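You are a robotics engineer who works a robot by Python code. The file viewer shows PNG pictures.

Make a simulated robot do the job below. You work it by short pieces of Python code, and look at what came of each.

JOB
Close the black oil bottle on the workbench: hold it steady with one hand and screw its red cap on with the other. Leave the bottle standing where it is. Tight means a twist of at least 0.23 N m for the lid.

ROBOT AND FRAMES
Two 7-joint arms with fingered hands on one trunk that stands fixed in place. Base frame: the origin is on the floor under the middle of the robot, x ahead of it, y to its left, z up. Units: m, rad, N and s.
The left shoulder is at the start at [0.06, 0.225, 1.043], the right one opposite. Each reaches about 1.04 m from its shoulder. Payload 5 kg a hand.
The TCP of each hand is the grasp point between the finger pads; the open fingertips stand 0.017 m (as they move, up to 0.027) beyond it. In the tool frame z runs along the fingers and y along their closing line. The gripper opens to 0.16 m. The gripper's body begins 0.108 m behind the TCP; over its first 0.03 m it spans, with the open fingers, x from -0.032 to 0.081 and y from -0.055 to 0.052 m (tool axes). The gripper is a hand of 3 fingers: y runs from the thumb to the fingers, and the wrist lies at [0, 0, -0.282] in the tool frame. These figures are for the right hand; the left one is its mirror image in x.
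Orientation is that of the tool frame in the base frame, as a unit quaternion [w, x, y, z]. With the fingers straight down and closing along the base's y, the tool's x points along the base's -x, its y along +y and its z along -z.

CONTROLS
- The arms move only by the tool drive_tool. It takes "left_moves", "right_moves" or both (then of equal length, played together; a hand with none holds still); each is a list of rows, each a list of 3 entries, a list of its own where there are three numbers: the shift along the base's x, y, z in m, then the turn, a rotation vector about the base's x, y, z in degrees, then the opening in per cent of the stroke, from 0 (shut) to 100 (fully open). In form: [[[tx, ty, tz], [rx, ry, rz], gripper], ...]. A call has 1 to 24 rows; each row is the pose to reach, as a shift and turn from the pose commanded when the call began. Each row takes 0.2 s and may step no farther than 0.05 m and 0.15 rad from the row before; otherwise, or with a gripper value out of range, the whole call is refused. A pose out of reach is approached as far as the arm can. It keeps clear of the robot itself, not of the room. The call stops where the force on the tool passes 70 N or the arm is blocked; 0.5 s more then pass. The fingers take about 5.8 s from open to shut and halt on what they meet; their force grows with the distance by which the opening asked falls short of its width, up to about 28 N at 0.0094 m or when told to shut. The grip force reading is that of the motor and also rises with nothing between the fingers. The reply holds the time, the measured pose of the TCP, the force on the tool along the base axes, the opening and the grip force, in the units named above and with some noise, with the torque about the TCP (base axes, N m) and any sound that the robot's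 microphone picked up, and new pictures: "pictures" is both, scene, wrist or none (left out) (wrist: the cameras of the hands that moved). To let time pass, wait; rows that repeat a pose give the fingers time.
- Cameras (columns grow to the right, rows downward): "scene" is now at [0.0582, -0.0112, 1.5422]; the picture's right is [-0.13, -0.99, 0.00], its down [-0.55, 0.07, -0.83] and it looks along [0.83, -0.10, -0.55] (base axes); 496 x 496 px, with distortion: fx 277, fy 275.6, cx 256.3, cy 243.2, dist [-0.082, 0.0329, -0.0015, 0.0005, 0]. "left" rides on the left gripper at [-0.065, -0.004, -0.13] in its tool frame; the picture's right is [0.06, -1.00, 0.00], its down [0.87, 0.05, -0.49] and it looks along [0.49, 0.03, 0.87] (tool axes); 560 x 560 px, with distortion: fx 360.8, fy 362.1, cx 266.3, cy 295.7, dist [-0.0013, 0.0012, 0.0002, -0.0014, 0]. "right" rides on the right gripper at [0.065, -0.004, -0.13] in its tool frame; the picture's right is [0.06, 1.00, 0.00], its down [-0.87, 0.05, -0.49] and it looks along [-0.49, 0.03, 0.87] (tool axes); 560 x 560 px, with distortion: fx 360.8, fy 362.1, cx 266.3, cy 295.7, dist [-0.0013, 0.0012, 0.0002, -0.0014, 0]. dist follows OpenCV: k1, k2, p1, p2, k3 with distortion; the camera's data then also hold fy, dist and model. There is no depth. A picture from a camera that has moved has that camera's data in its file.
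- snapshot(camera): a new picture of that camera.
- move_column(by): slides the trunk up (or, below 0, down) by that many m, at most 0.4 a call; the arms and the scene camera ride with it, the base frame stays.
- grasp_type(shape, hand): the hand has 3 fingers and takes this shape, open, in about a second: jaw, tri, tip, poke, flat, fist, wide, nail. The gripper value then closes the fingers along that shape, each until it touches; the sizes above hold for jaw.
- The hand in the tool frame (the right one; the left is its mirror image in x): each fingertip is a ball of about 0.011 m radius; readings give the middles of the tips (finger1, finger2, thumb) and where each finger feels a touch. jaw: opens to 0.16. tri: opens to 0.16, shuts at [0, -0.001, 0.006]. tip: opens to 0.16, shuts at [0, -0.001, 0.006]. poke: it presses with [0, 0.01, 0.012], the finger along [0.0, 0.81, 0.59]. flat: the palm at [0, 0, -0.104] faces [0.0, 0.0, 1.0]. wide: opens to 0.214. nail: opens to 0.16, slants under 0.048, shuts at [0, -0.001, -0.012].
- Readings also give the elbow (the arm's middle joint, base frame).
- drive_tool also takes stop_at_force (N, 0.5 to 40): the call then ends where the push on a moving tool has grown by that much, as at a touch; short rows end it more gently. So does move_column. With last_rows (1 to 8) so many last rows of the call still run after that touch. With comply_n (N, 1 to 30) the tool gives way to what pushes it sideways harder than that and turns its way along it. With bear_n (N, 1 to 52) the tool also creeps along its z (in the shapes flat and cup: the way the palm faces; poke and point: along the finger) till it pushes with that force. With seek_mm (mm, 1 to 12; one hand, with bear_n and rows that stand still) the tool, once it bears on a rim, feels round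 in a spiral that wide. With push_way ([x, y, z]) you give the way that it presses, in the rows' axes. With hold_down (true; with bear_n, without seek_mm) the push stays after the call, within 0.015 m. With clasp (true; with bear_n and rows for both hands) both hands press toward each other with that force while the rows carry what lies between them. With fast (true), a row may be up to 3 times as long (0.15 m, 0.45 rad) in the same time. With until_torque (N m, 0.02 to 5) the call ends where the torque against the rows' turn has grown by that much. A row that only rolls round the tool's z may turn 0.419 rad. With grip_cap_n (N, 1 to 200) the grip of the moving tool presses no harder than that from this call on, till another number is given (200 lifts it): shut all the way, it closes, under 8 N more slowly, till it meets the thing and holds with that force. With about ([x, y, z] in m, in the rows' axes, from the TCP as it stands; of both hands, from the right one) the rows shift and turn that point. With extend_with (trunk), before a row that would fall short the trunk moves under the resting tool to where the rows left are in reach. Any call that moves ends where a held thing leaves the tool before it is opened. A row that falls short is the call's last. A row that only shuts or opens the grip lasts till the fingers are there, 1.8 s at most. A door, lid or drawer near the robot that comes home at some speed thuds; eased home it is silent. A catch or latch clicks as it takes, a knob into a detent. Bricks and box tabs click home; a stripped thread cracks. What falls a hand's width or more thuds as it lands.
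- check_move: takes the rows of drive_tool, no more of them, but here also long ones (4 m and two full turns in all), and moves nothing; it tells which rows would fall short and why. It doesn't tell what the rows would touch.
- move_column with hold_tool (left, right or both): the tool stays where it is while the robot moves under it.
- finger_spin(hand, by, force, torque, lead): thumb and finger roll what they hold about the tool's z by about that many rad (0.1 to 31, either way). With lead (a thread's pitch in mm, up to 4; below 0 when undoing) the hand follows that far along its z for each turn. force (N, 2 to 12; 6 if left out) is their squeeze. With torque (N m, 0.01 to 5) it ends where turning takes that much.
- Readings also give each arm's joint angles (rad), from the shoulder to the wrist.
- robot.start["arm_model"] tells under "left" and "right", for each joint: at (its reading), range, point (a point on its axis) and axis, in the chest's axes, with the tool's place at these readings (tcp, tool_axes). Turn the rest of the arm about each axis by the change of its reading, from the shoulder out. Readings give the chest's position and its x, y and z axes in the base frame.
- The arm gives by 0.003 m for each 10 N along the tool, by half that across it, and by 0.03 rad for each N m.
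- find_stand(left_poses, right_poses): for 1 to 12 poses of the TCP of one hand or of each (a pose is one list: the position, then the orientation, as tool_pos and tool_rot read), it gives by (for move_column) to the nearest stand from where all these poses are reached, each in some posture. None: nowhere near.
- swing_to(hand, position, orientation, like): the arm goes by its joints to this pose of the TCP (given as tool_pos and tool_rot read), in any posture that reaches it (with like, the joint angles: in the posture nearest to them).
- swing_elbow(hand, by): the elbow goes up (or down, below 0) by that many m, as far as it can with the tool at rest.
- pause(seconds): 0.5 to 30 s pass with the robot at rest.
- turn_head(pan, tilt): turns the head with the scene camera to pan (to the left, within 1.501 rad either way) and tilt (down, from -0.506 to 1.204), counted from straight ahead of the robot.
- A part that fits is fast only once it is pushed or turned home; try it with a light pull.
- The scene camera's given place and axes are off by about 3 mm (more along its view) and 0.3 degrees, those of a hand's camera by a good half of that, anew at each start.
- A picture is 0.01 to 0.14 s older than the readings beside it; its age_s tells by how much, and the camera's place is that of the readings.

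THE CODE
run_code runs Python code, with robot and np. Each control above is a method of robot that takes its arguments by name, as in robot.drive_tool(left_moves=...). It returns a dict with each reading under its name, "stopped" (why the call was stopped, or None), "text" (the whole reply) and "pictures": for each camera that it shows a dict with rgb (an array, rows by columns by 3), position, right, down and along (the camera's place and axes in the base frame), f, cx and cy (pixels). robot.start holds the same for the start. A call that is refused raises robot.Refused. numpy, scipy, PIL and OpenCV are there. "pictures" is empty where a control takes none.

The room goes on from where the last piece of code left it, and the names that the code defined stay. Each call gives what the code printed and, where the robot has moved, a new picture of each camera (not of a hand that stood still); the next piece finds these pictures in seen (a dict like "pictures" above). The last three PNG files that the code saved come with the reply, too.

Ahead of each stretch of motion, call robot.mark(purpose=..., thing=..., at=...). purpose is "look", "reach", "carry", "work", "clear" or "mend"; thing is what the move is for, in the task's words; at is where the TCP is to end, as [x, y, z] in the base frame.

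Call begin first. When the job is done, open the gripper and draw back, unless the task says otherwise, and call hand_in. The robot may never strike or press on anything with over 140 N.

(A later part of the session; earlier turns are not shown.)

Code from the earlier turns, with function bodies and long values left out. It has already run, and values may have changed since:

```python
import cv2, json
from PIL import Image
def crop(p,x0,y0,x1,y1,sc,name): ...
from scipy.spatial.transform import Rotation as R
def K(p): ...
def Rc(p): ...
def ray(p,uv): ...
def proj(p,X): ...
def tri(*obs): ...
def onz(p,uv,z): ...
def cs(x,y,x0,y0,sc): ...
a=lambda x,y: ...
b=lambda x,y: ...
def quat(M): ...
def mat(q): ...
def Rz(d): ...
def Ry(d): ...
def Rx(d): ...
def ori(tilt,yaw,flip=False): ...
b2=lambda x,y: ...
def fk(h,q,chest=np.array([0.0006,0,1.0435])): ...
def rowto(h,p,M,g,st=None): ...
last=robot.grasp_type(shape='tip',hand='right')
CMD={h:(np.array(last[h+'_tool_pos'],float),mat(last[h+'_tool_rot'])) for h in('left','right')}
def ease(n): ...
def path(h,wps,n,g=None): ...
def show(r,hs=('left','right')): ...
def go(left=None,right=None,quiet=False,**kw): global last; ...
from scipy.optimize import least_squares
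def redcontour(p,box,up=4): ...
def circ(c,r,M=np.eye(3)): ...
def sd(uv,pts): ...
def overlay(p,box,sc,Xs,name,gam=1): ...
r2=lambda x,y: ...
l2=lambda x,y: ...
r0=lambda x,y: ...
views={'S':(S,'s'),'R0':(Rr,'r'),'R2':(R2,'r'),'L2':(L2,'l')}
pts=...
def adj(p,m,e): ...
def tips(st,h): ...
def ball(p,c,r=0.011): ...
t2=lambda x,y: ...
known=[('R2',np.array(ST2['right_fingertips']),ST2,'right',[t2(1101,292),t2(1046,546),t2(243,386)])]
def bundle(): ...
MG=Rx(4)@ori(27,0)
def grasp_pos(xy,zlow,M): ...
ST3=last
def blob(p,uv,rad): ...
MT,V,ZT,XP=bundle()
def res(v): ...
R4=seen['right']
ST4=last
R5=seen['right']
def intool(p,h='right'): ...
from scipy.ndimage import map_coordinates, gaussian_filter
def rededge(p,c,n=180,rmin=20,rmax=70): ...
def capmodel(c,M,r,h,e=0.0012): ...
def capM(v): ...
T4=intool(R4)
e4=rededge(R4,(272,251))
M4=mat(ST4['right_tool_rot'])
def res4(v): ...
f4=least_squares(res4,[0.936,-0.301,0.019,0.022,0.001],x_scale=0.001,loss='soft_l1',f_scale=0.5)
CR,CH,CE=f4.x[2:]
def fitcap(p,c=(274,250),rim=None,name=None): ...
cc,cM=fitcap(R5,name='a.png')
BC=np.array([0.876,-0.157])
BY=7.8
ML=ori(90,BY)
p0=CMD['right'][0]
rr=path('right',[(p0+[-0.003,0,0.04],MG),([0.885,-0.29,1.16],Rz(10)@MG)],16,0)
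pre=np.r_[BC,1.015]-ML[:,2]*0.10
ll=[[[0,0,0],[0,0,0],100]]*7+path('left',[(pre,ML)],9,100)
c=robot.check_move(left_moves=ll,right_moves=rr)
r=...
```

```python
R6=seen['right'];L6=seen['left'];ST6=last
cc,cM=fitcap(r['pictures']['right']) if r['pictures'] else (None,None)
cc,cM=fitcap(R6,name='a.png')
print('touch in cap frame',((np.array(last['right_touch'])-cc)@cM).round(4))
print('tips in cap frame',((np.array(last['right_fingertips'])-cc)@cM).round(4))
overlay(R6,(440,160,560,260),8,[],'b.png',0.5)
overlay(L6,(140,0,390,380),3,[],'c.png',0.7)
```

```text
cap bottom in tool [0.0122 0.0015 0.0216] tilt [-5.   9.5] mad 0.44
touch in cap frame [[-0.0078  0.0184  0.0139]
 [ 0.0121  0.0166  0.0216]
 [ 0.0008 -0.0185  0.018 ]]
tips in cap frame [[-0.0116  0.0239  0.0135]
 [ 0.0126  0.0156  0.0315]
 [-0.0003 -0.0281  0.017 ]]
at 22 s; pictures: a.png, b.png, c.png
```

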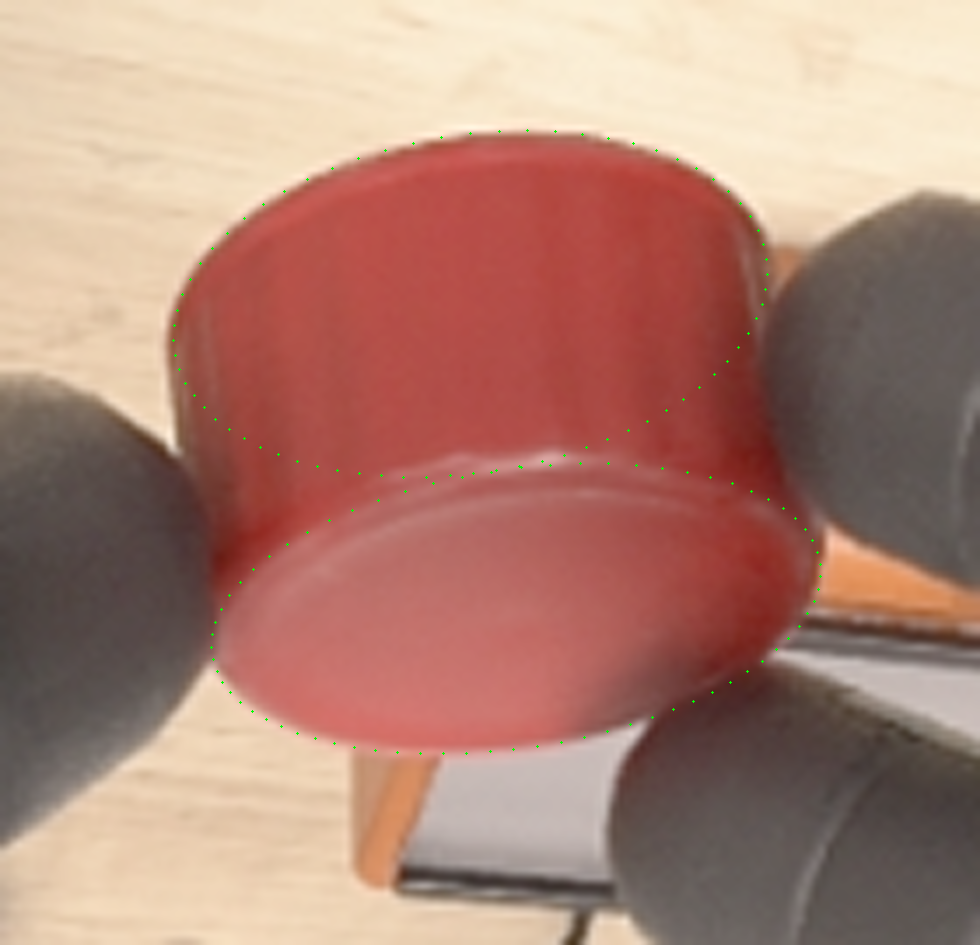

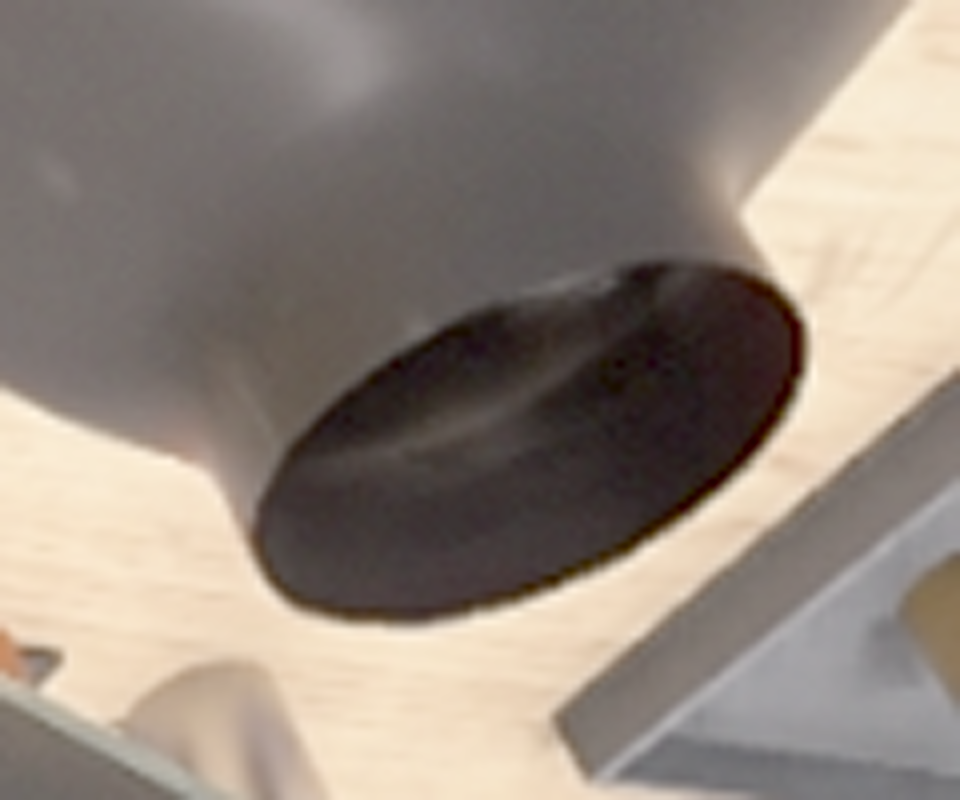

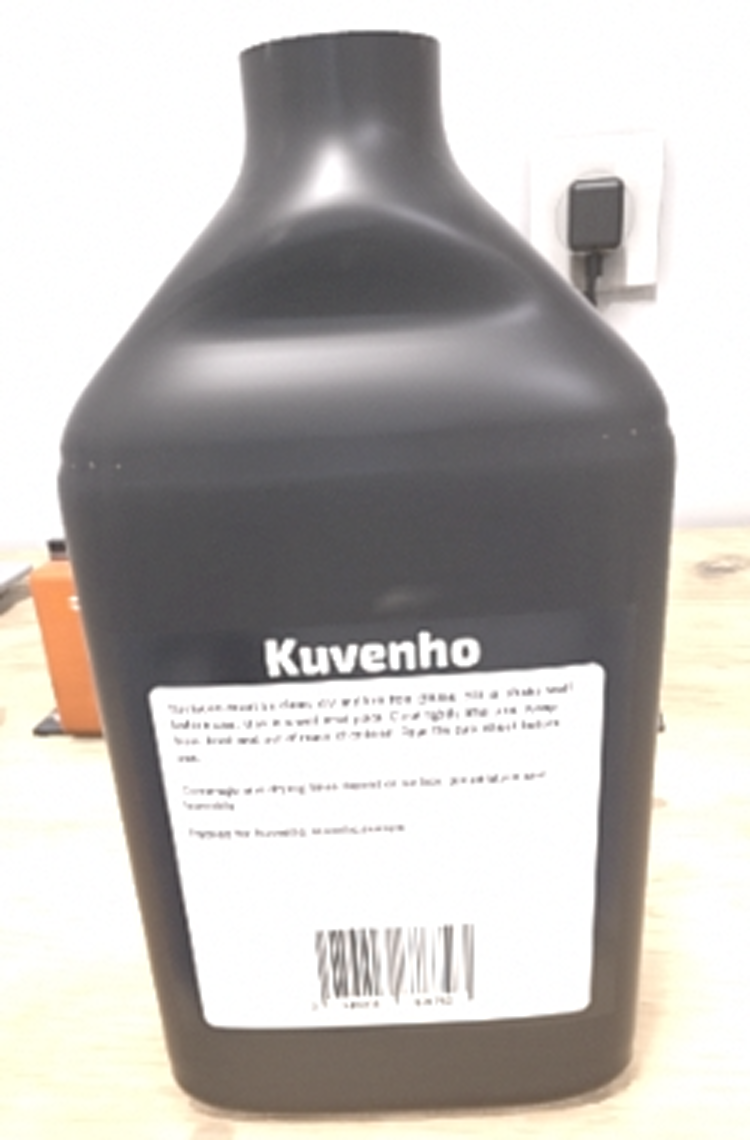

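```python
r6=lambda x,y:cs(x,y,440,160,8); l6=lambda x,y:cs(x,y,140,0,3)
Z6=np.zeros(6)
views['L6']=(L6,'l');views['R6']=(R6,'r')
for k,u in (('lbl',(203,1027)),('lbr',(589,1015)),('ltl',(147,686)),('ltr',(606,661))): pts[k][1]['L6']=l6(*u)
pts['neck'][1]['L6']=l6(340,47);pts['neck'][1]['R6']=r6(537,446)
pts['k6'][1]['R6']=tuple(proj(R6,XP['k6'])[0]);del pts['k6'][1]['R6']
pts['s1'][1]['R6']=(165.5,208.5);pts['lbr'][1]['R6']=(377,15);pts['ltr'][1]['R6']=(403,68);pts['ltl'][1]['R6']=(532,80)
known=known[:1]+[('R3',None,ST3,'right',[cs(x,y,100,150,4) for x,y in((1084,368),(1030,626),(260,462))])]
MT,V,ZT,XP=bundle()
for k in ('lbl','lbr','ltl','ltr','neck'): print(k,XP[k].round(4))
d=(XP['ltl']+XP['lbl']-XP['ltr']-XP['lbr']);BY=np.degrees(np.arctan2(-d[0],d[1]));print('yaw',BY)
rim6=np.array([r6(*u) for u in [(252,540),(270,585),(330,616),(400,622),(500,603),(600,563),(700,503),(770,430),(805,350),(780,285),(700,260),(480,312),(380,367),(300,440)]])
def resn(v):
    X=circ(v[:3],v[3]);a6=proj(V['L6'],X);a2=proj(V['L2'],X)
    return np.r_[sd(proj(V['R6'],X),rim6),a6[:,0].min()-l6(240,0)[0],a6[:,0].max()-l6(440,0)[0],a6[:,1].min()-l6(0,31)[1],a2[:,1].mean()-cs(396,81,260,60,4)[1]]
fn=least_squares(resn,[.876,-.157,1.11,.017],x_scale=.001);print(fn.x.round(4),fn.fun.round(1))
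N=fn.x[:3];n_=Rz(BY)[:,0];t_=Rz(BY)[:,1]
for u in [(240,54),(440,40),(247,150),(445,140),(225,205),(470,185),(150,303),(580,293),(60,455),(673,440),(100,700),(660,700),(160,1000),(635,1000)]:
    o,d=ray(V['L6'],l6(*u))
    for off in (0,-0.012):
        X=o+d*((N-o)@n_+off)/(d@n_);print(u,off,round((X-N)@t_,4),round(X[2],4),end=' | ')
    print()
print('front face',[round((XP[k]-N)@n_,4) for k in ('lbl','lbr','ltl','ltr')],[round((XP[k]-N)@t_,4) for k in ('lbl','lbr','ltl','ltr')])
```

```text
z 0.8985601123031575 +- 0.0014316833340906126 rms 0.7152418133189309
{'s': array([ 0.0006, -0.0005,  0.0008,  0.0011,  0.0023,  0.0001]), 'r': array([ 0.    ,  0.0007, -0.0014,  0.0013,  0.001 , -0.0002]), 'l': array([-0.0005, -0.0003,  0.0044,  0.0019,  0.0008, -0.001 ])}
lbl [ 0.8443 -0.1153  0.9295]
lbr [ 0.8557 -0.2028  0.9297]
ltl [ 0.8451 -0.1155  1.0105]
ltr [ 0.8564 -0.203   1.0103]
neck [ 0.8762 -0.1559  1.1103]
yaw 7.41683372721785
[ 0.8774 -0.1559  1.1099  0.0168] [ 0.4  0.3  0.  -0.  -0.3 -0.5 -0.2 -0.4 -0.1  0.5  0.2 -0.6 -0.3 -0.3
  0.4  0.1 -0.1  0.6]
(240, 54) 0 0.017 1.1105 | (240, 54) -0.012 0.0158 1.1087 | 
(440, 40) 0 -0.0168 1.1104 | (440, 40) -0.012 -0.0162 1.1087 | 
(247, 150) 0 0.0174 1.0971 | (247, 150) -0.012 0.0162 1.096 | 
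(445, 140) 0 -0.0172 1.0966 | (445, 140) -0.012 -0.0166 1.0955 | 
(225, 205) 0 0.0223 1.0892 | (225, 205) -0.012 0.0208 1.0886 | 
(470, 185) 0 -0.0214 1.0897 | (470, 185) -0.012 -0.0206 1.0891 | 
(150, 303) 0 0.0382 1.0747 | (150, 303) -0.012 0.0359 1.0749 | 
(580, 293) 0 -0.0414 1.0719 | (580, 293) -0.012 -0.0395 1.0722 | 
(60, 455) 0 0.0603 1.0496 | (60, 455) -0.012 0.0568 1.051 | 
(673, 440) 0 -0.0604 1.0456 | (673, 440) -0.012 -0.0575 1.0472 | 
(100, 700) 0 0.0618 0.9991 | (100, 700) -0.012 0.0582 1.0032 | 
(660, 700) 0 -0.0615 0.9922 | (660, 700) -0.012 -0.0585 0.9967 | 
(160, 1000) 0 0.0613 0.9183 | (160, 1000) -0.012 0.0578 0.9267 | 
(635, 1000) 0 -0.0607 0.9117 | (635, 1000) -0.012 -0.0578 0.9204 | 
front face [np.float64(-0.0276), np.float64(-0.0276), np.float64(-0.0268), np.float64(-0.0269)] [np.float64(0.0445), np.float64(-0.0437), np.float64(0.0442), np.float64(-0.044)]
at 22 s; pictures: none, as the robot has not moved
```

```python
N=np.array([0.877,-0.156,1.110]);BY=7.4;ML=ori(90,BY)
PL=np.r_[N[:2],1.022]-ML[:,2]*0.008+ML[:,1]*0.0003
def rowc(h,p,M,g):
    return [(np.array(p)-CMD[h][0]).tolist(),R.from_matrix(M@CMD[h][1].T).as_rotvec(degrees=True).tolist(),g]
def cappose(yaw,zb,xy=None):
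    M=Rz(yaw)@cM.T; return np.r_[N[:2] if xy is None else xy,zb]-M@cc,M
for y in (60,50,40,30,0,-30,-40,-50,-60,-70):
    p,M=cappose(y,1.10);w=p-M[:,2]*0.282;print(y,p.round(3),w.round(3),np.linalg.norm(w-[0.0597,-0.2253,1.193]).round(3))
ys=[35,40,20,0,-20,-30,-40,-50,-55]
rr=[rowc('right',*cappose(35,1.125),0)]+[rowc('right',*cappose(y,1.10),0) for y in ys]
print(robot.check_move(left_moves=[rowc('left',PL,ML,100)]*len(rr),right_moves=rr)['text'])
```

```text
60 [ 0.88  -0.161  1.124] [ 0.83  -0.326  1.348] 0.792
50 [ 0.879 -0.162  1.124] [ 0.801 -0.315  1.348] 0.762
40 [ 0.878 -0.162  1.124] [ 0.775 -0.299  1.348] 0.735
30 [ 0.877 -0.162  1.124] [ 0.751 -0.279  1.348] 0.711
0 [ 0.874 -0.161  1.124] [ 0.706 -0.2    1.348] 0.665
-30 [ 0.872 -0.159  1.124] [ 0.707 -0.109  1.348] 0.676
-40 [ 0.871 -0.158  1.124] [ 0.718 -0.08   1.348] 0.692
-50 [ 0.871 -0.157  1.124] [ 0.734 -0.054  1.348] 0.713
-60 [ 0.871 -0.156  1.124] [ 0.754 -0.03   1.348] 0.737
-70 [ 0.871 -0.155  1.124] [ 0.777 -0.011  1.348] 0.765
every row is in reach
left fingertips at the last pose, as now bent (base frame): [[0.863, -0.067, 1.037], [0.863, -0.067, 1.007], [0.886, -0.248, 1.022]]
right fingertips at the last pose, as now bent (base frame): [[0.889, -0.133, 1.116], [0.896, -0.157, 1.133], [0.852, -0.173, 1.119]]
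at 22 s; pictures: scene
```

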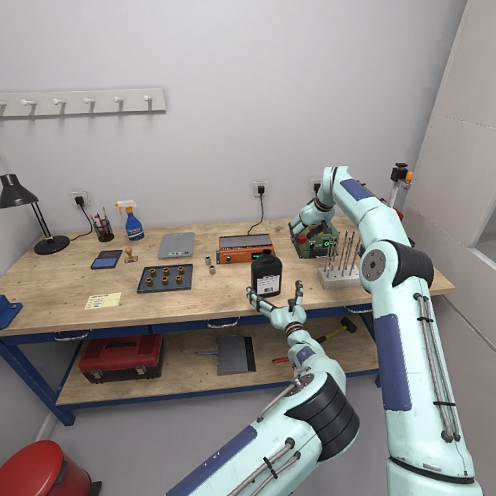

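```python
p,M=cappose(38,1.126)
robot.mark(purpose="carry",thing="red cap",at=p.tolist())
rr=path('right',[(p,M)],10,0);ll=path('left',[(PL,ML)],10,88)
c=robot.check_move(left_moves=ll,right_moves=rr);print(c['text'])
if 'every row is in reach' in c['text']:
    r=go(ll,rr,pictures='wrist')
    cc,cM=fitcap(r['pictures']['right'],name='a.png')
```

```text
every row is in reach
left fingertips at the last pose, as now bent (base frame): [[0.863, -0.067, 1.037], [0.863, -0.067, 1.007], [0.886, -0.248, 1.022]]
right fingertips at the last pose, as now bent (base frame): [[0.852, -0.144, 1.142], [0.876, -0.136, 1.159], [0.893, -0.179, 1.145]]
stopped None clock 24.5 chest [-0.0001, -0.0006, 1.1927]
  left_tool_pos: [0.8686, -0.1581, 1.0214]
  left_tool_rot: [0.703, -0.046, 0.708, 0.044]
  left_wrist_force: [0.1, 1.0, -0.3]
  left_wrist_torque: [-0.01, -0.02, 0.01]
  left_grip_width: 0.1397
  left_finger_force: 0.0
  left_shape: jaw
  left_fingertips: [[-0.0151, 0.079, 0.0071], [0.0149, 0.0791, 0.0065], [0.0, -0.0796, 0.0059]]
  left_joint angles: [-0.934, 1.695, -0.782, 1.028, 1.618, -0.904, 1.342]
  left_elbow: [0.3183, -0.0861, 1.2236]
  right_tool_pos: [0.8778, -0.1626, 1.1517]
  right_tool_rot: [0.271, -0.292, 0.901, 0.175]
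  right_wrist_force: [0.0, -0.1, -0.4]
  right_wrist_torque: [0.02, 0.01, -0.05]
  right_grip_width: 0.0286
  right_finger_force: 8.7
  right_shape: tip
  right_fingertips: [[0.0146, 0.0286, 0.0061], [-0.0153, 0.0216, 0.0062], [0.0002, -0.0236, 0.0041]]
  right_touch: [[0.0108, 0.0216, 0.0077], [-0.0092, 0.02, 0.0143], [-0.0008, -0.0146, 0.0055]]
  right_joint angles: [0.11, 0.981, 0.309, 0.712, -0.445, 1.25, -2.573]
  right_elbow: [0.414, -0.316, 1.3657]
  left joints allow a turn about the tool's z of: [4.189, -1.745]
  right joints allow a turn about the tool's z of: [5.934, -0.524]
cap bottom in tool [0.0123 0.0013 0.0222] tilt [-4.9 10.8] mad 0.34
at 25 s; pictures: scene, right, left, a.png
```

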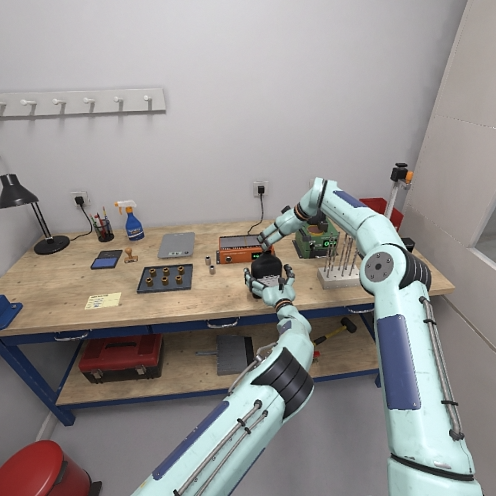

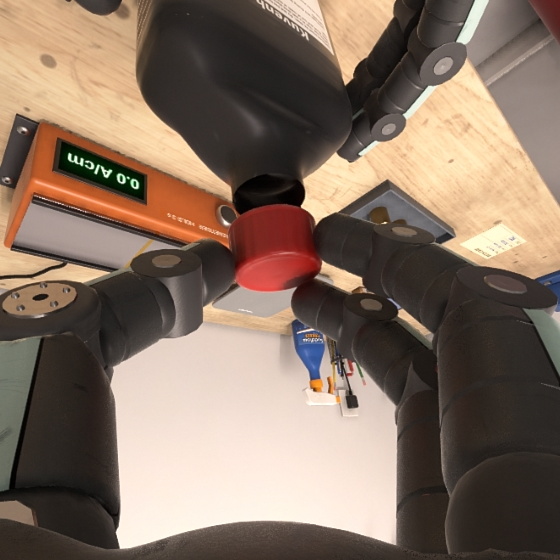

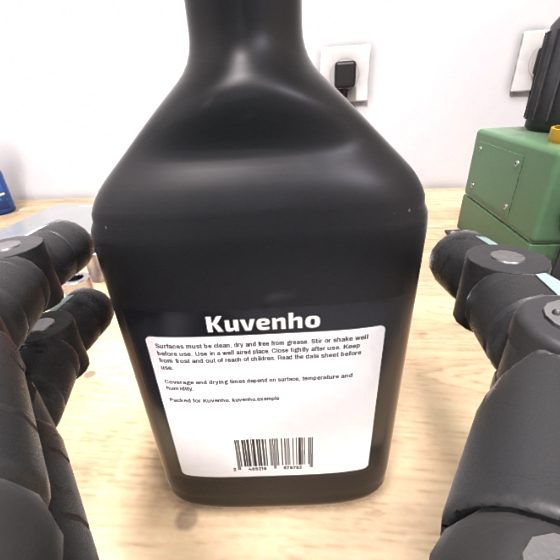

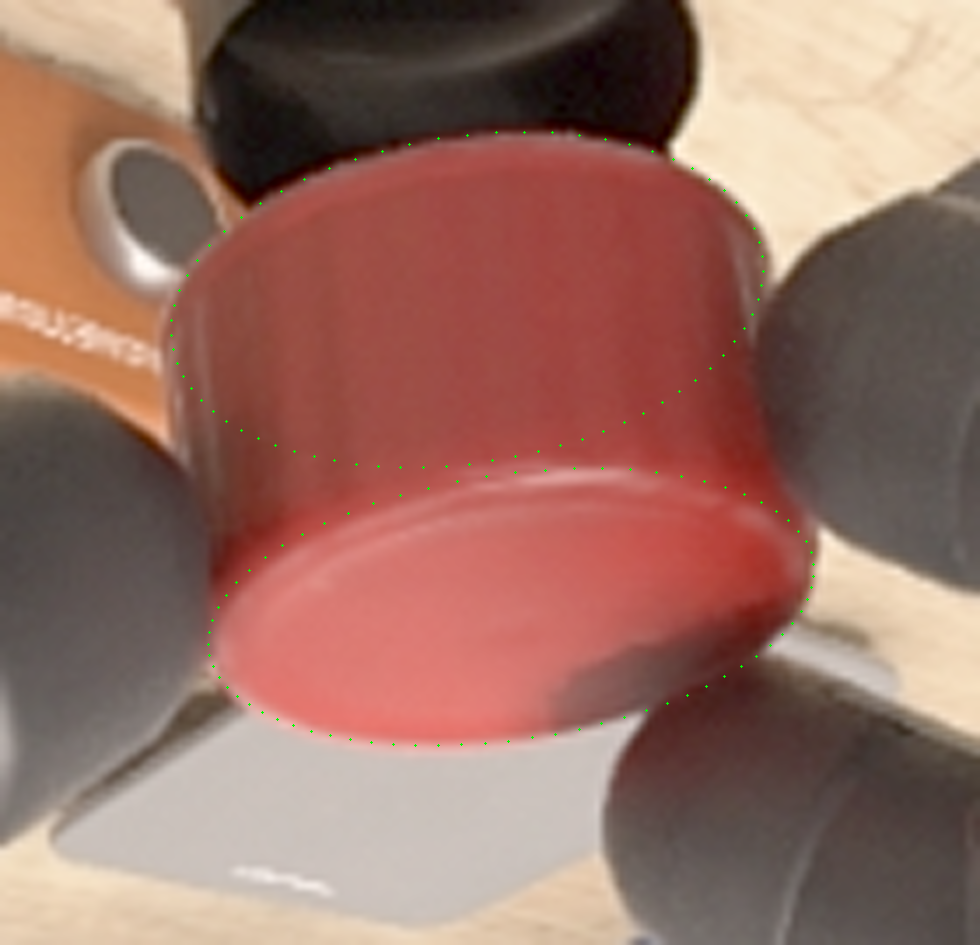

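```python
R7=seen['right'];L7=seen['left'];ST7=last
robot.mark(purpose="reach",thing="black oil bottle",at=PL.tolist())
r=go([[[0,0.0008,0],[0,0,0],80],[[0,0.0008,0],[0,0,0],74],[[0,0.0008,0],[0,0,0],0]],None,grip_cap_n=22,pictures='wrist')
show(r,['right'])
R8=robot.snapshot(camera='right')['pictures']['right'];ST8=r
overlay(R8,(210,140,330,300),7,[],'a.png',0.5)
```

```text
stopped None clock 27.1 chest [-0.0001, -0.0004, 1.1927]
  left_tool_pos: [0.8682, -0.1569, 1.0223]
  left_tool_rot: [0.704, -0.045, 0.707, 0.043]
  left_wrist_force: [-0.9, 1.2, 0.4]
  left_mean force: [-0.39, 0.48, 0.01]
  left_wrist_torque: [0.0, 0.01, 0.02]
  left_grip_width: 0.11
  left_finger_force: 21.8
  left_shape: jaw
  left_fingertips: [[-0.0158, 0.0663, 0.0065], [0.0156, 0.0661, 0.0067], [-0.0005, -0.0678, 0.0051]]
  left_touch: [[-0.0152, 0.0579, 0.0062], [0.0155, 0.0581, 0.0067], [-0.0001, -0.0588, 0.0065]]
  left_joint angles: [-0.935, 1.693, -0.784, 1.035, 1.613, -0.902, 1.351]
  left_elbow: [0.3183, -0.0861, 1.2236]
  left joints allow a turn about the tool's z of: [4.363, -2.094]
stopped None clock 27.1 chest [-0.0001, -0.0004, 1.1927]
  right_tool_pos: [0.8779, -0.1625, 1.1519]
  right_tool_rot: [0.271, -0.291, 0.901, 0.175]
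  right_wrist_force: [0.0, 0.6, 0.7]
  right_mean force: [0.11, -0.06, -0.17]
  right_wrist_torque: [0.01, 0.02, 0.0]
  right_grip_width: 0.0286
  right_finger_force: 8.2
  right_shape: tip
  right_fingertips: [[0.0146, 0.0286, 0.0061], [-0.0153, 0.0216, 0.0062], [0.0002, -0.0236, 0.0041]]
  right_touch: [[0.0109, 0.0209, 0.0078], [-0.0085, 0.0205, 0.0143], [-0.0011, -0.015, 0.0066]]
  right_joint angles: [0.108, 0.983, 0.307, 0.709, -0.445, 1.251, -2.573]
  right_elbow: [0.414, -0.316, 1.3657]
at 27 s; pictures: scene, left, a.png
```

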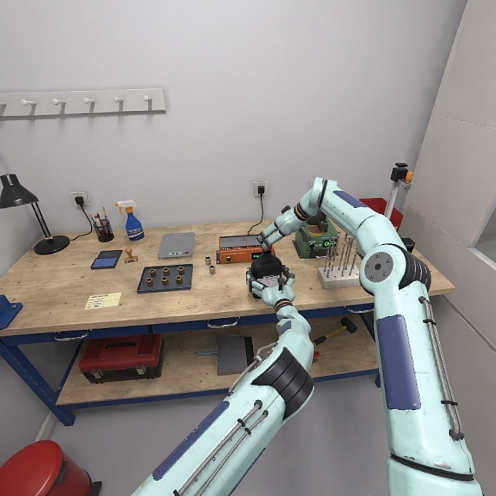

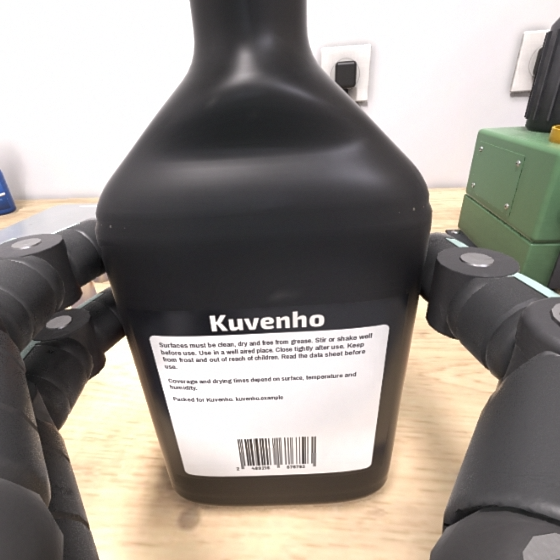

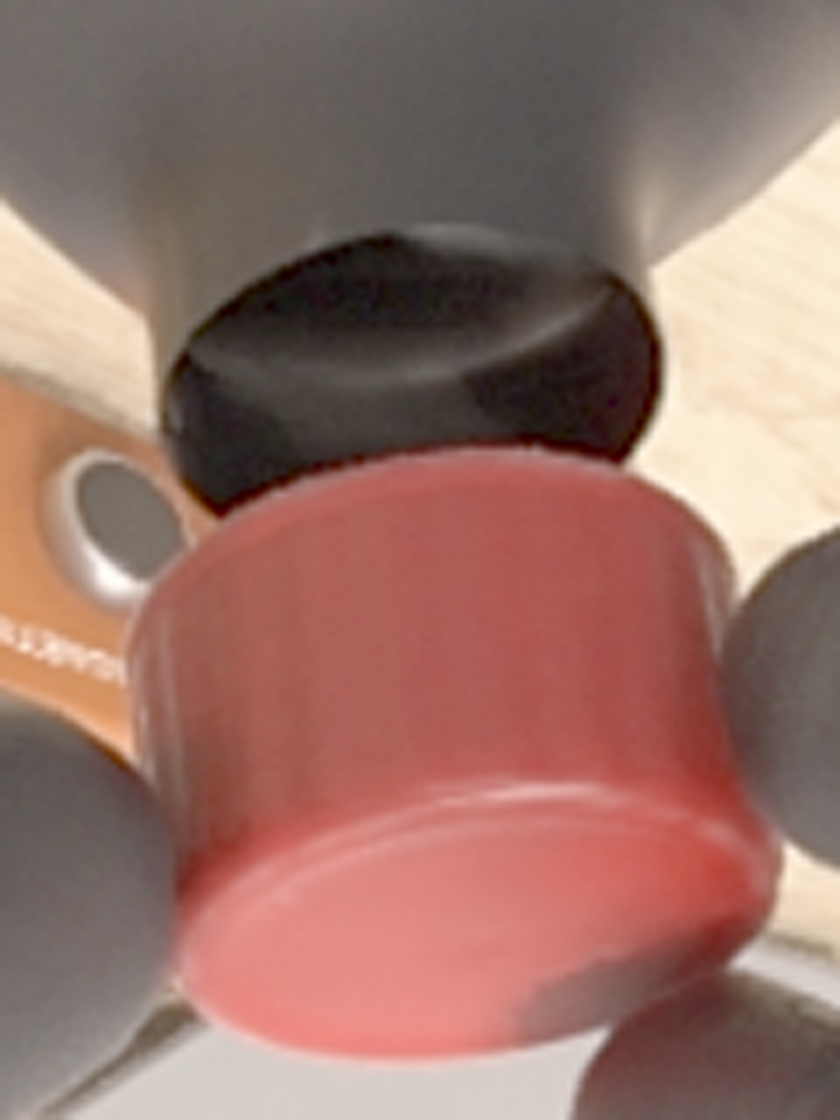

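```python
L8=seen['left']
ims=[robot.snapshot(camera='right')['pictures']['right'] for i in range(5)]
R8=dict(ims[0]);R8['rgb']=np.mean([i['rgb'] for i in ims],0).round().astype(np.uint8)
print([i['position'] for i in ims])
cc,cM=fitcap(R8)
def refine(p,uv,c,w=2.5):
    g=p['rgb'].astype(float).mean(2);out=[]
    for u in uv:
        d=(u-c)*[0.35,1];d/=np.linalg.norm(d);t=np.arange(-w,w+.01,0.05)
        v=map_coordinates(g,[u[1]+t*d[1],u[0]+t*d[0]],order=3);out.append(u+d*t[np.argmax(np.gradient(v))])
    return np.array(out)
r8=lambda x,y:cs(x,y,210,140,7)
rim=np.array([r8(*u) for u in [(205,507),(178,478),(162,432),(172,375),(205,330),(260,287),(320,255),(370,238),(610,268),(645,305),(663,360),(655,412),(632,450)]])
rim2=refine(R8,rim,np.array(r8(412,395)))
pT,MT_=CMD['right'];T8=intool(R8)
print('cmd',pT,quat(MT_))
for rm in (rim,rim2):
  for mode in ('z','r'):
    def resn(v):
        X=(circ(v[:3],v[3])-pT)@MT_
        return np.r_[sd(proj(T8,X),rm),(v[2]-1.110)*1e4 if mode=='z' else (v[3]-0.0168)*1e5]
    fn=least_squares(resn,[.877,-.156,1.11,.0168],x_scale=.001);print(mode,fn.x.round(4),fn.fun.std().round(2))
print('cap bottom',(pT+MT_@cc).round(4),'axis',(MT_@cM[:,2]).round(3))
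tt=np.mean([ST6['right_touch'],ST7['right_touch'],ST8['right_touch']],0);q=(tt-cc)@cM;print(q.round(4),np.hypot(q[:,0],q[:,1]))
overlay(T8,(210,140,330,300),7,[(circ(fn.x[:3],fn.x[3])-pT)@MT_,circ(cc,CR,cM)],'a.png',0.5)
```

```text
[array([ 0.7862, -0.2561,  1.2157]), array([ 0.7862, -0.2561,  1.2157]), array([ 0.7862, -0.2561,  1.2157]), array([ 0.7862, -0.2561,  1.2157]), array([ 0.7862, -0.2561,  1.2157])]
cap bottom in tool [0.0122 0.0013 0.0225] tilt [-5.  10.6] mad 0.36
cmd [ 0.87793945 -0.16211076  1.15007063] [0.270392275957347, -0.293516852119991, 0.9001338015064564, 0.1746282165336191]
z [ 0.8752 -0.1568  1.11    0.0162] 0.34
r [ 0.8782 -0.1534  1.1064  0.0168] 0.34
z [ 0.8752 -0.157   1.11    0.0165] 0.47
r [ 0.8766 -0.1555  1.1083  0.0168] 0.47
cap bottom [ 0.8775 -0.1558  1.1253] axis [0.016 0.01  1.   ]
[[-0.0084  0.0179  0.015 ]
 [ 0.0113  0.0162  0.0222]
 [ 0.0005 -0.0189  0.0184]] [0.01977812 0.0197499  0.01891835]
at 27 s; pictures: a.png
```

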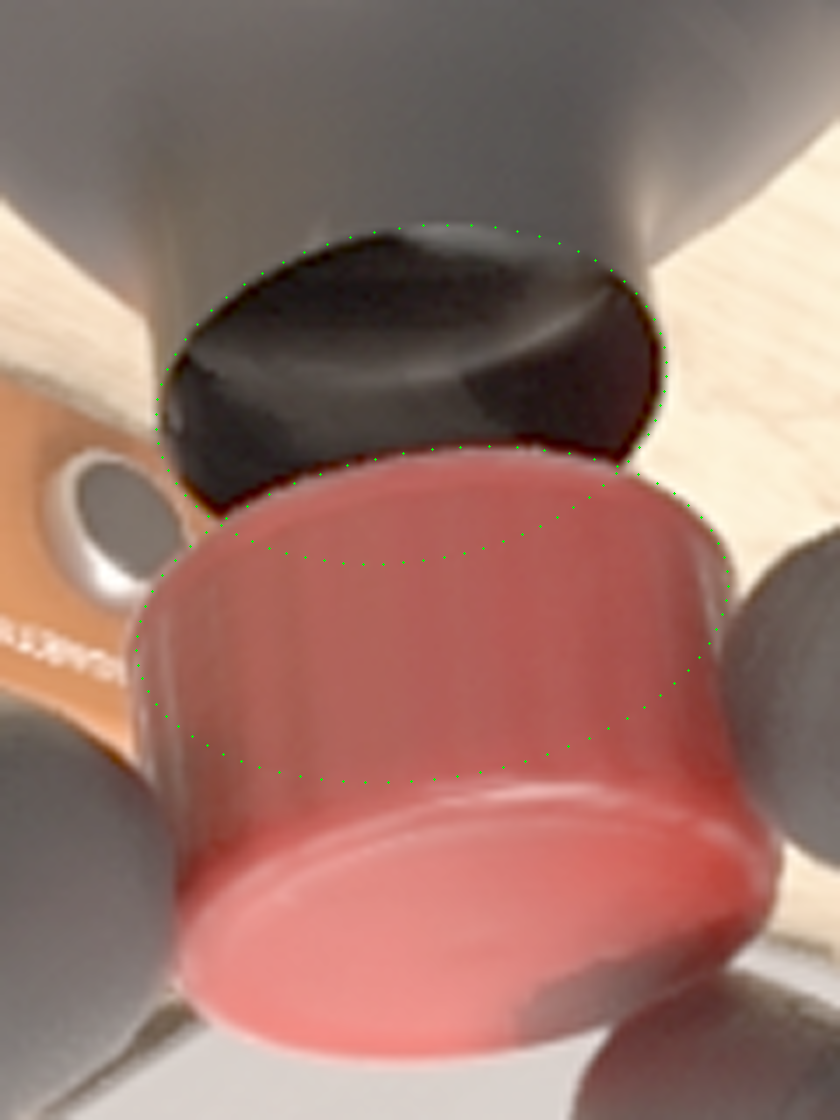

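```python
N=np.array([0.8765,-0.156,1.1085])
p1,M1=cappose(38,1.116);p2,_=cappose(38,1.088)
robot.mark(purpose="carry",thing="red cap",at=cappose(38,1.095)[0].tolist())
rr=[rowc('right',*cappose(38,z),0) for z in [1.121,1.117,1.113]+list(np.arange(1.111,1.087,-0.0015))]
r=go(None,rr,stop_at_force=2.5,pictures='wrist');show(r,['left'])
R9=r['pictures']['right'];L9=robot.snapshot(camera='left')['pictures']['left']
c9,M9=fitcap(R9,name='a.png')
def capw(st,c,M):
    A=mat(st['right_tool_rot']);return (st['right_tool_pos']+A@c).round(4),(A@M[:,2]).round(3)
print(capw(r,c9,M9))
overlay(L9,(140,0,360,120),5,[],'b.png',0.6)
```

```text
stopped stopped in row 10 (right hand): the force on the tool changed by as much as was asked; the commanded pose now lies on the row's line, as far along as the tool got clock 29.6 chest [-0.0002, -0.0004, 1.1927]
  right_tool_pos: [0.875, -0.1639, 1.1313]
  right_tool_rot: [0.276, -0.291, 0.899, 0.176]
  right_wrist_force: [-1.0, -0.9, 0.3]
  right_wrist_torque: [-0.05, -0.03, -0.01]
  right_grip_width: 0.0278
  right_finger_force: 10.6
  right_shape: tip
  right_fingertips: [[0.0146, 0.0286, 0.0061], [-0.0153, 0.0216, 0.0062], [0.0002, -0.0241, 0.0052]]
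  right_touch: [[0.0109, 0.021, 0.008], [-0.0085, 0.019, 0.0169], [-0.0006, -0.0149, 0.0075]]
  right_joint angles: [0.141, 0.967, 0.326, 0.803, -0.415, 1.154, -2.555]
  right_elbow: [0.4104, -0.323, 1.3664]
  right joints allow a turn about the tool's z of: [6.109, -0.524]
  stopped in row 10 (right hand): the force on the tool changed by as much as was asked; the commanded pose now lies on the row's line, as far along as the tool got
stopped stopped in row 10 (right hand): the force on the tool changed by as much as was asked; the commanded pose now lies on the row's line, as far along as the tool got clock 29.6 chest [-0.0002, -0.0004, 1.1927]
  left_tool_pos: [0.8681, -0.1568, 1.0223]
  left_tool_rot: [0.704, -0.046, 0.707, 0.045]
  left_wrist_force: [-0.6, 1.5, -0.2]
  left_wrist_torque: [-0.01, -0.01, 0.04]
  left_grip_width: 0.109
  left_finger_force: 22.1
  left_shape: jaw
  left_fingertips: [[-0.0158, 0.0663, 0.0065], [0.0156, 0.0661, 0.0067], [0.0002, -0.0685, 0.0049]]
  left_touch: [[-0.0153, 0.0579, 0.0063], [0.0155, 0.0577, 0.0073], [-0.0002, -0.0591, 0.0061]]
  left_joint angles: [-0.935, 1.693, -0.784, 1.035, 1.613, -0.902, 1.351]
  left_elbow: [0.3183, -0.0861, 1.2236]
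  stopped in row 10 (right hand): the force on the tool changed by as much as was asked; the commanded pose now lies on the row's line, as far along as the tool got
cap bottom in tool [0.012  0.0014 0.0221] tilt [-4.8 10.3] mad 0.26
(array([ 0.8748, -0.1574,  1.1069]), array([ 0.004, -0.003,  1.   ]))
at 30 s; pictures: scene, right, a.png, b.png
```

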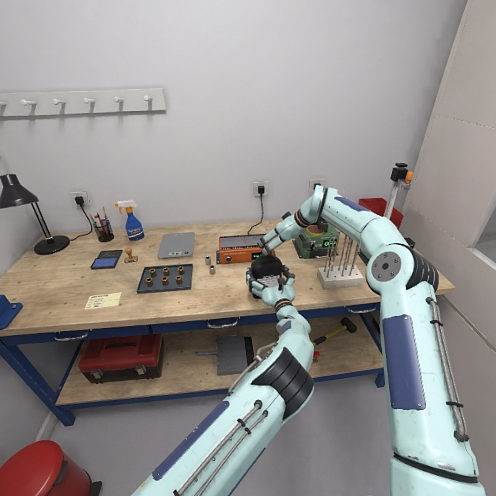

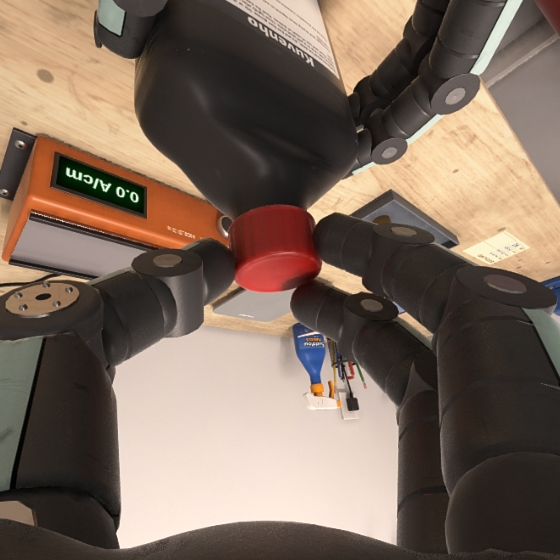

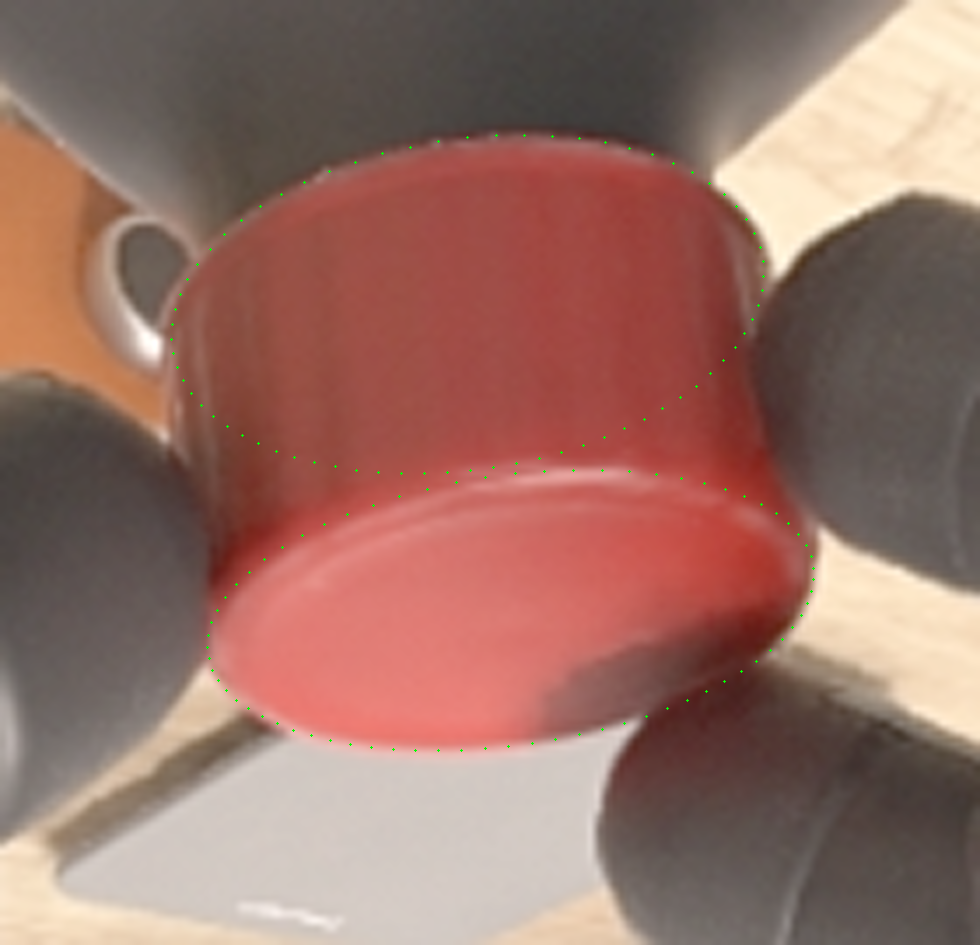

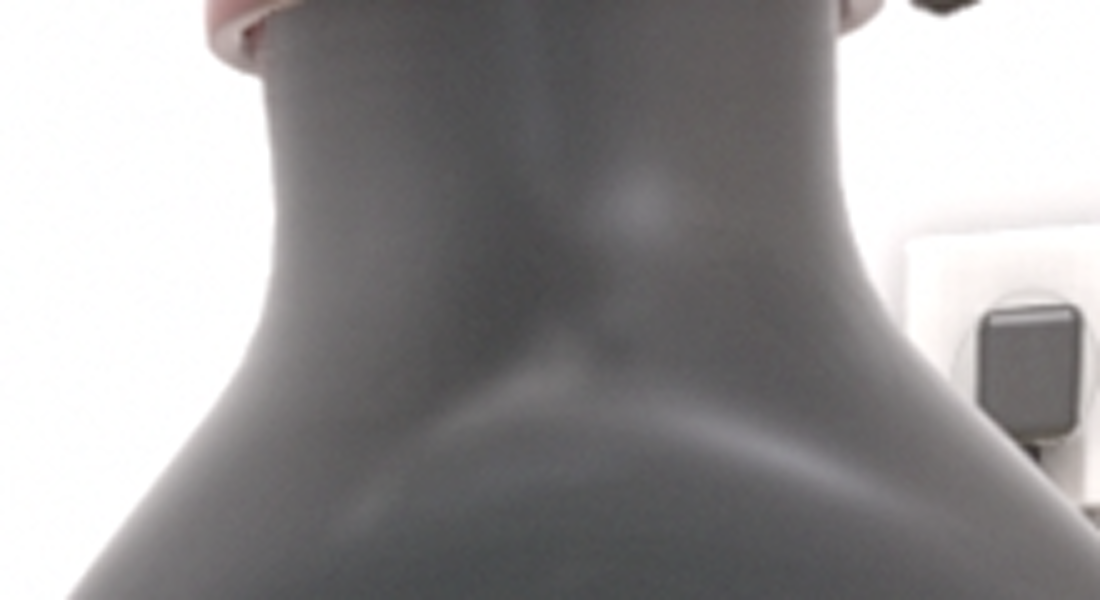

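```python
robot.mark(purpose="work",thing="red cap",at=[0.875,-0.164,1.125])
r=go(None,[[[-0.0002,-0.0002,0],[0,0,0],0]]*8,bear_n=4,push_way=[0,0,-1],pictures='wrist');show(r,['left'])
def look(r):
    global R9,L9,c9,M9
    R9=r['pictures']['right'];L9=robot.snapshot(camera='left')['pictures']['left']
    c9,M9=fitcap(R9,name='a.png');print(capw(r,c9,M9))
    overlay(L9,(140,0,360,120),5,[],'b.png',0.6)
look(r)
```

```text
stopped None clock 31.3 chest [-0.0004, -0.0004, 1.1927]
  right_tool_pos: [0.8749, -0.1639, 1.1311]
  right_tool_rot: [0.277, -0.291, 0.898, 0.178]
  right_wrist_force: [0.0, -0.8, 4.6]
  right_mean force: [0.0, -0.07, 3.42]
  right_wrist_torque: [0.03, -0.03, -0.02]
  right_grip_width: 0.0279
  right_finger_force: 11.8
  right_shape: tip
  right_fingertips: [[0.0148, 0.0269, 0.0066], [-0.0153, 0.0216, 0.0062], [0.0002, -0.0243, 0.0039]]
  right_touch: [[0.0107, 0.021, 0.0085], [-0.0087, 0.021, 0.0155], [-0.0004, -0.0149, 0.0071]]
  right_joint angles: [0.145, 0.967, 0.33, 0.805, -0.412, 1.152, -2.557]
  right_elbow: [0.4092, -0.3249, 1.3644]
  right joints allow a turn about the tool's z of: [6.109, -0.524]
stopped None clock 31.3 chest [-0.0004, -0.0004, 1.1927]
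  left_tool_pos: [0.868, -0.1568, 1.0223]
  left_tool_rot: [0.704, -0.046, 0.707, 0.044]
  left_wrist_force: [-0.3, 0.6, -0.1]
  left_mean force: [0.05, 0.92, 0.11]
  left_wrist_torque: [-0.04, 0.0, 0.01]
  left_grip_width: 0.1089
  left_finger_force: 22.0
  left_shape: jaw
  left_fingertips: [[-0.0158, 0.0663, 0.0065], [0.0156, 0.0661, 0.0067], [0.0002, -0.0685, 0.0049]]
  left_touch: [[-0.0146, 0.0577, 0.0069], [0.0151, 0.0577, 0.0078], [0.0, -0.0589, 0.0056]]
  left_joint angles: [-0.935, 1.695, -0.784, 1.035, 1.613, -0.902, 1.351]
  left_elbow: [0.3183, -0.0861, 1.2236]
cap bottom in tool [0.0118 0.0014 0.0221] tilt [-4.6 10.5] mad 0.29
(array([ 0.8748, -0.1572,  1.1069]), array([ 0.008, -0.008,  1.   ]))
at 31 s; pictures: scene, a.png, b.png
```

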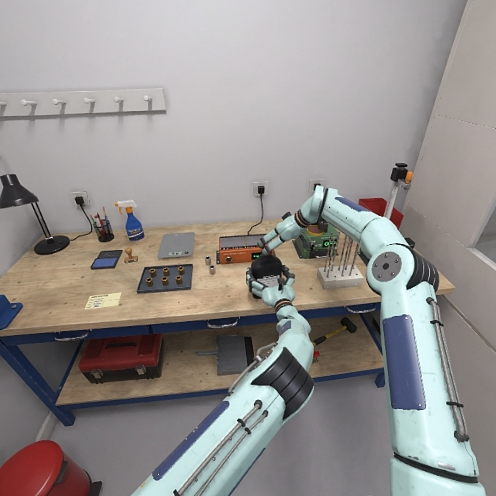

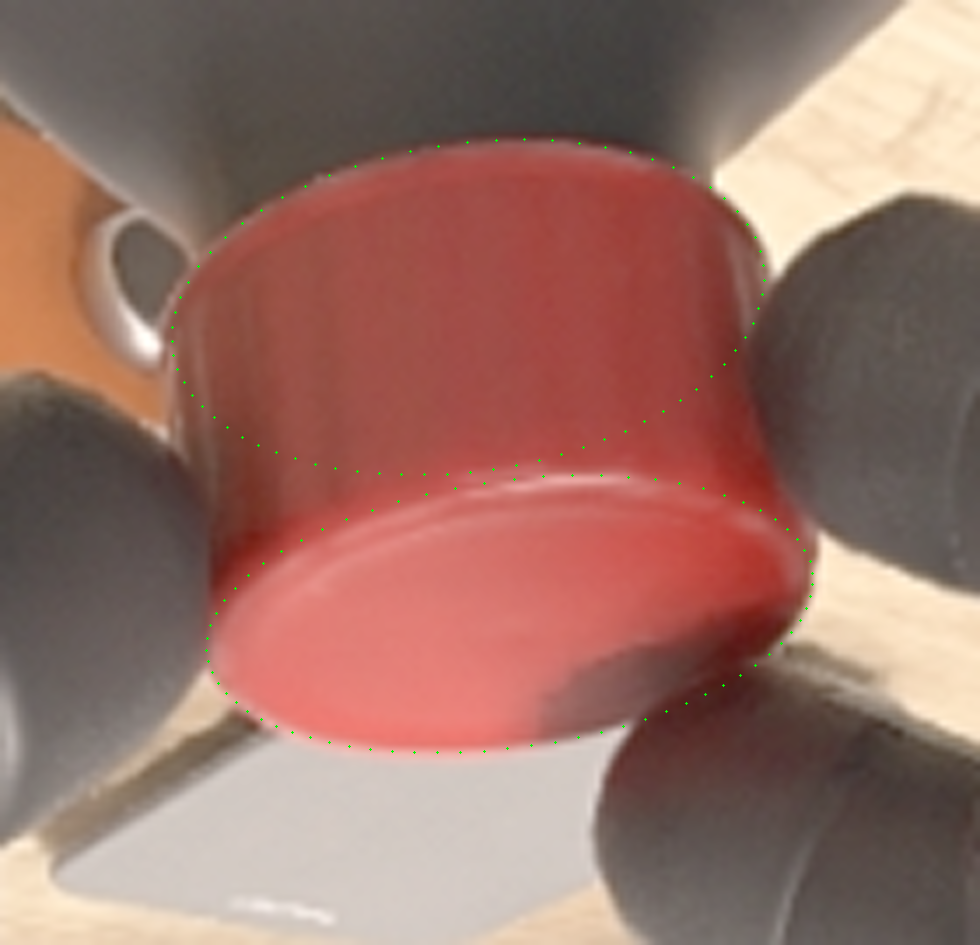

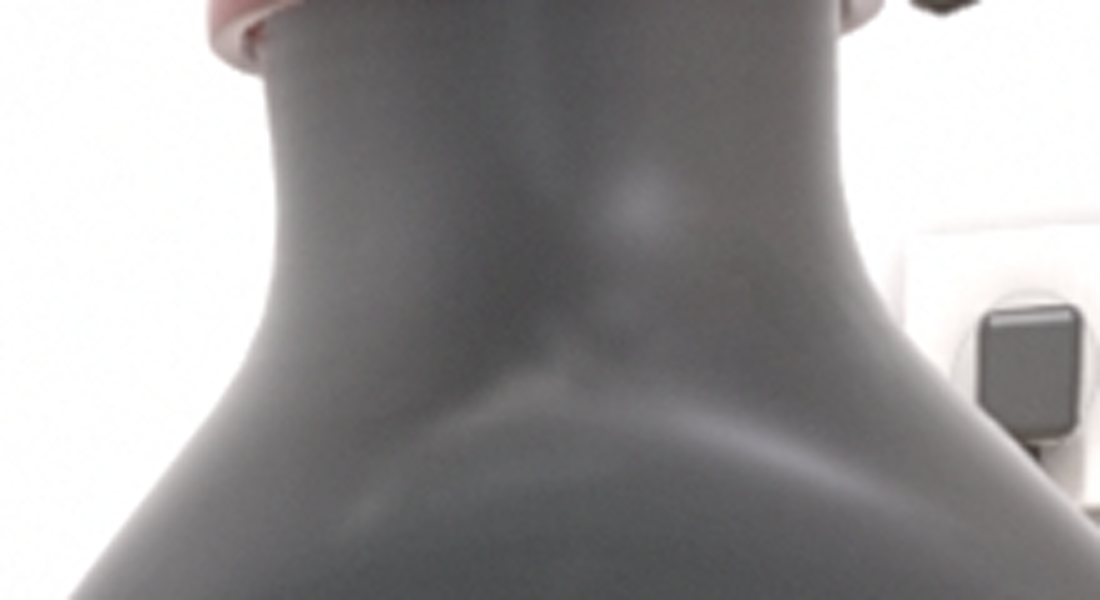

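```python
ST9=r
ims=[robot.snapshot(camera='left')['pictures']['left'] for i in range(5)]
L9=dict(ims[0]);L9['rgb']=np.mean([i['rgb'] for i in ims],0).round().astype(np.uint8)
LA=adj(L9,MT['l'],Z6)
print('label pred',proj(LA,[XP[k] for k in('ltl','ltr','lbl','lbr')]).round(1),'seen (149,335) (389,325) (185,475) (373,479)')
l9=lambda x,y:cs(x,y,140,0,5)
ce=np.array([l9(*u) for u in [(209,42),(218,60),(240,72),(260,78),(845,35),(868,24),(882,8)]])
ne=np.array([l9(*u) for u in [(268,100),(838,80)]])
for u in ne:
    o,d=ray(LA,u);X=o+d*((N-o)@n_)/(d@n_);print('neck edge',X.round(4))
for x in (0.873,0.875,0.877,0.879):
    f=least_squares(lambda v:sd(proj(LA,circ([x,v[0],v[1]],v[2])),ce),[-0.157,1.107,0.019],x_scale=.001);print(x,f.x.round(4),f.fun.std().round(2))
im=cv2.resize(L9['rgb'][0:40,170:330],None,fx=9,fy=9,interpolation=cv2.INTER_CUBIC);Image.fromarray(im).save('a.png')
```

```text
label pred [[148.6 336.6]
 [392.2 325. ]
 [184.9 477.2]
 [372.4 469.3]] seen (149,335) (389,325) (185,475) (373,479)
neck edge [ 0.8743 -0.1389  1.105 ]
neck edge [ 0.8786 -0.1723  1.1041]
0.873 [-0.156   1.1066  0.019 ] 0.1
0.875 [-0.1557  1.1069  0.0193] 0.1
0.877 [-0.1554  1.1073  0.0196] 0.1
0.879 [-0.1551  1.1076  0.0199] 0.1
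at 31 s; pictures: a.png
```

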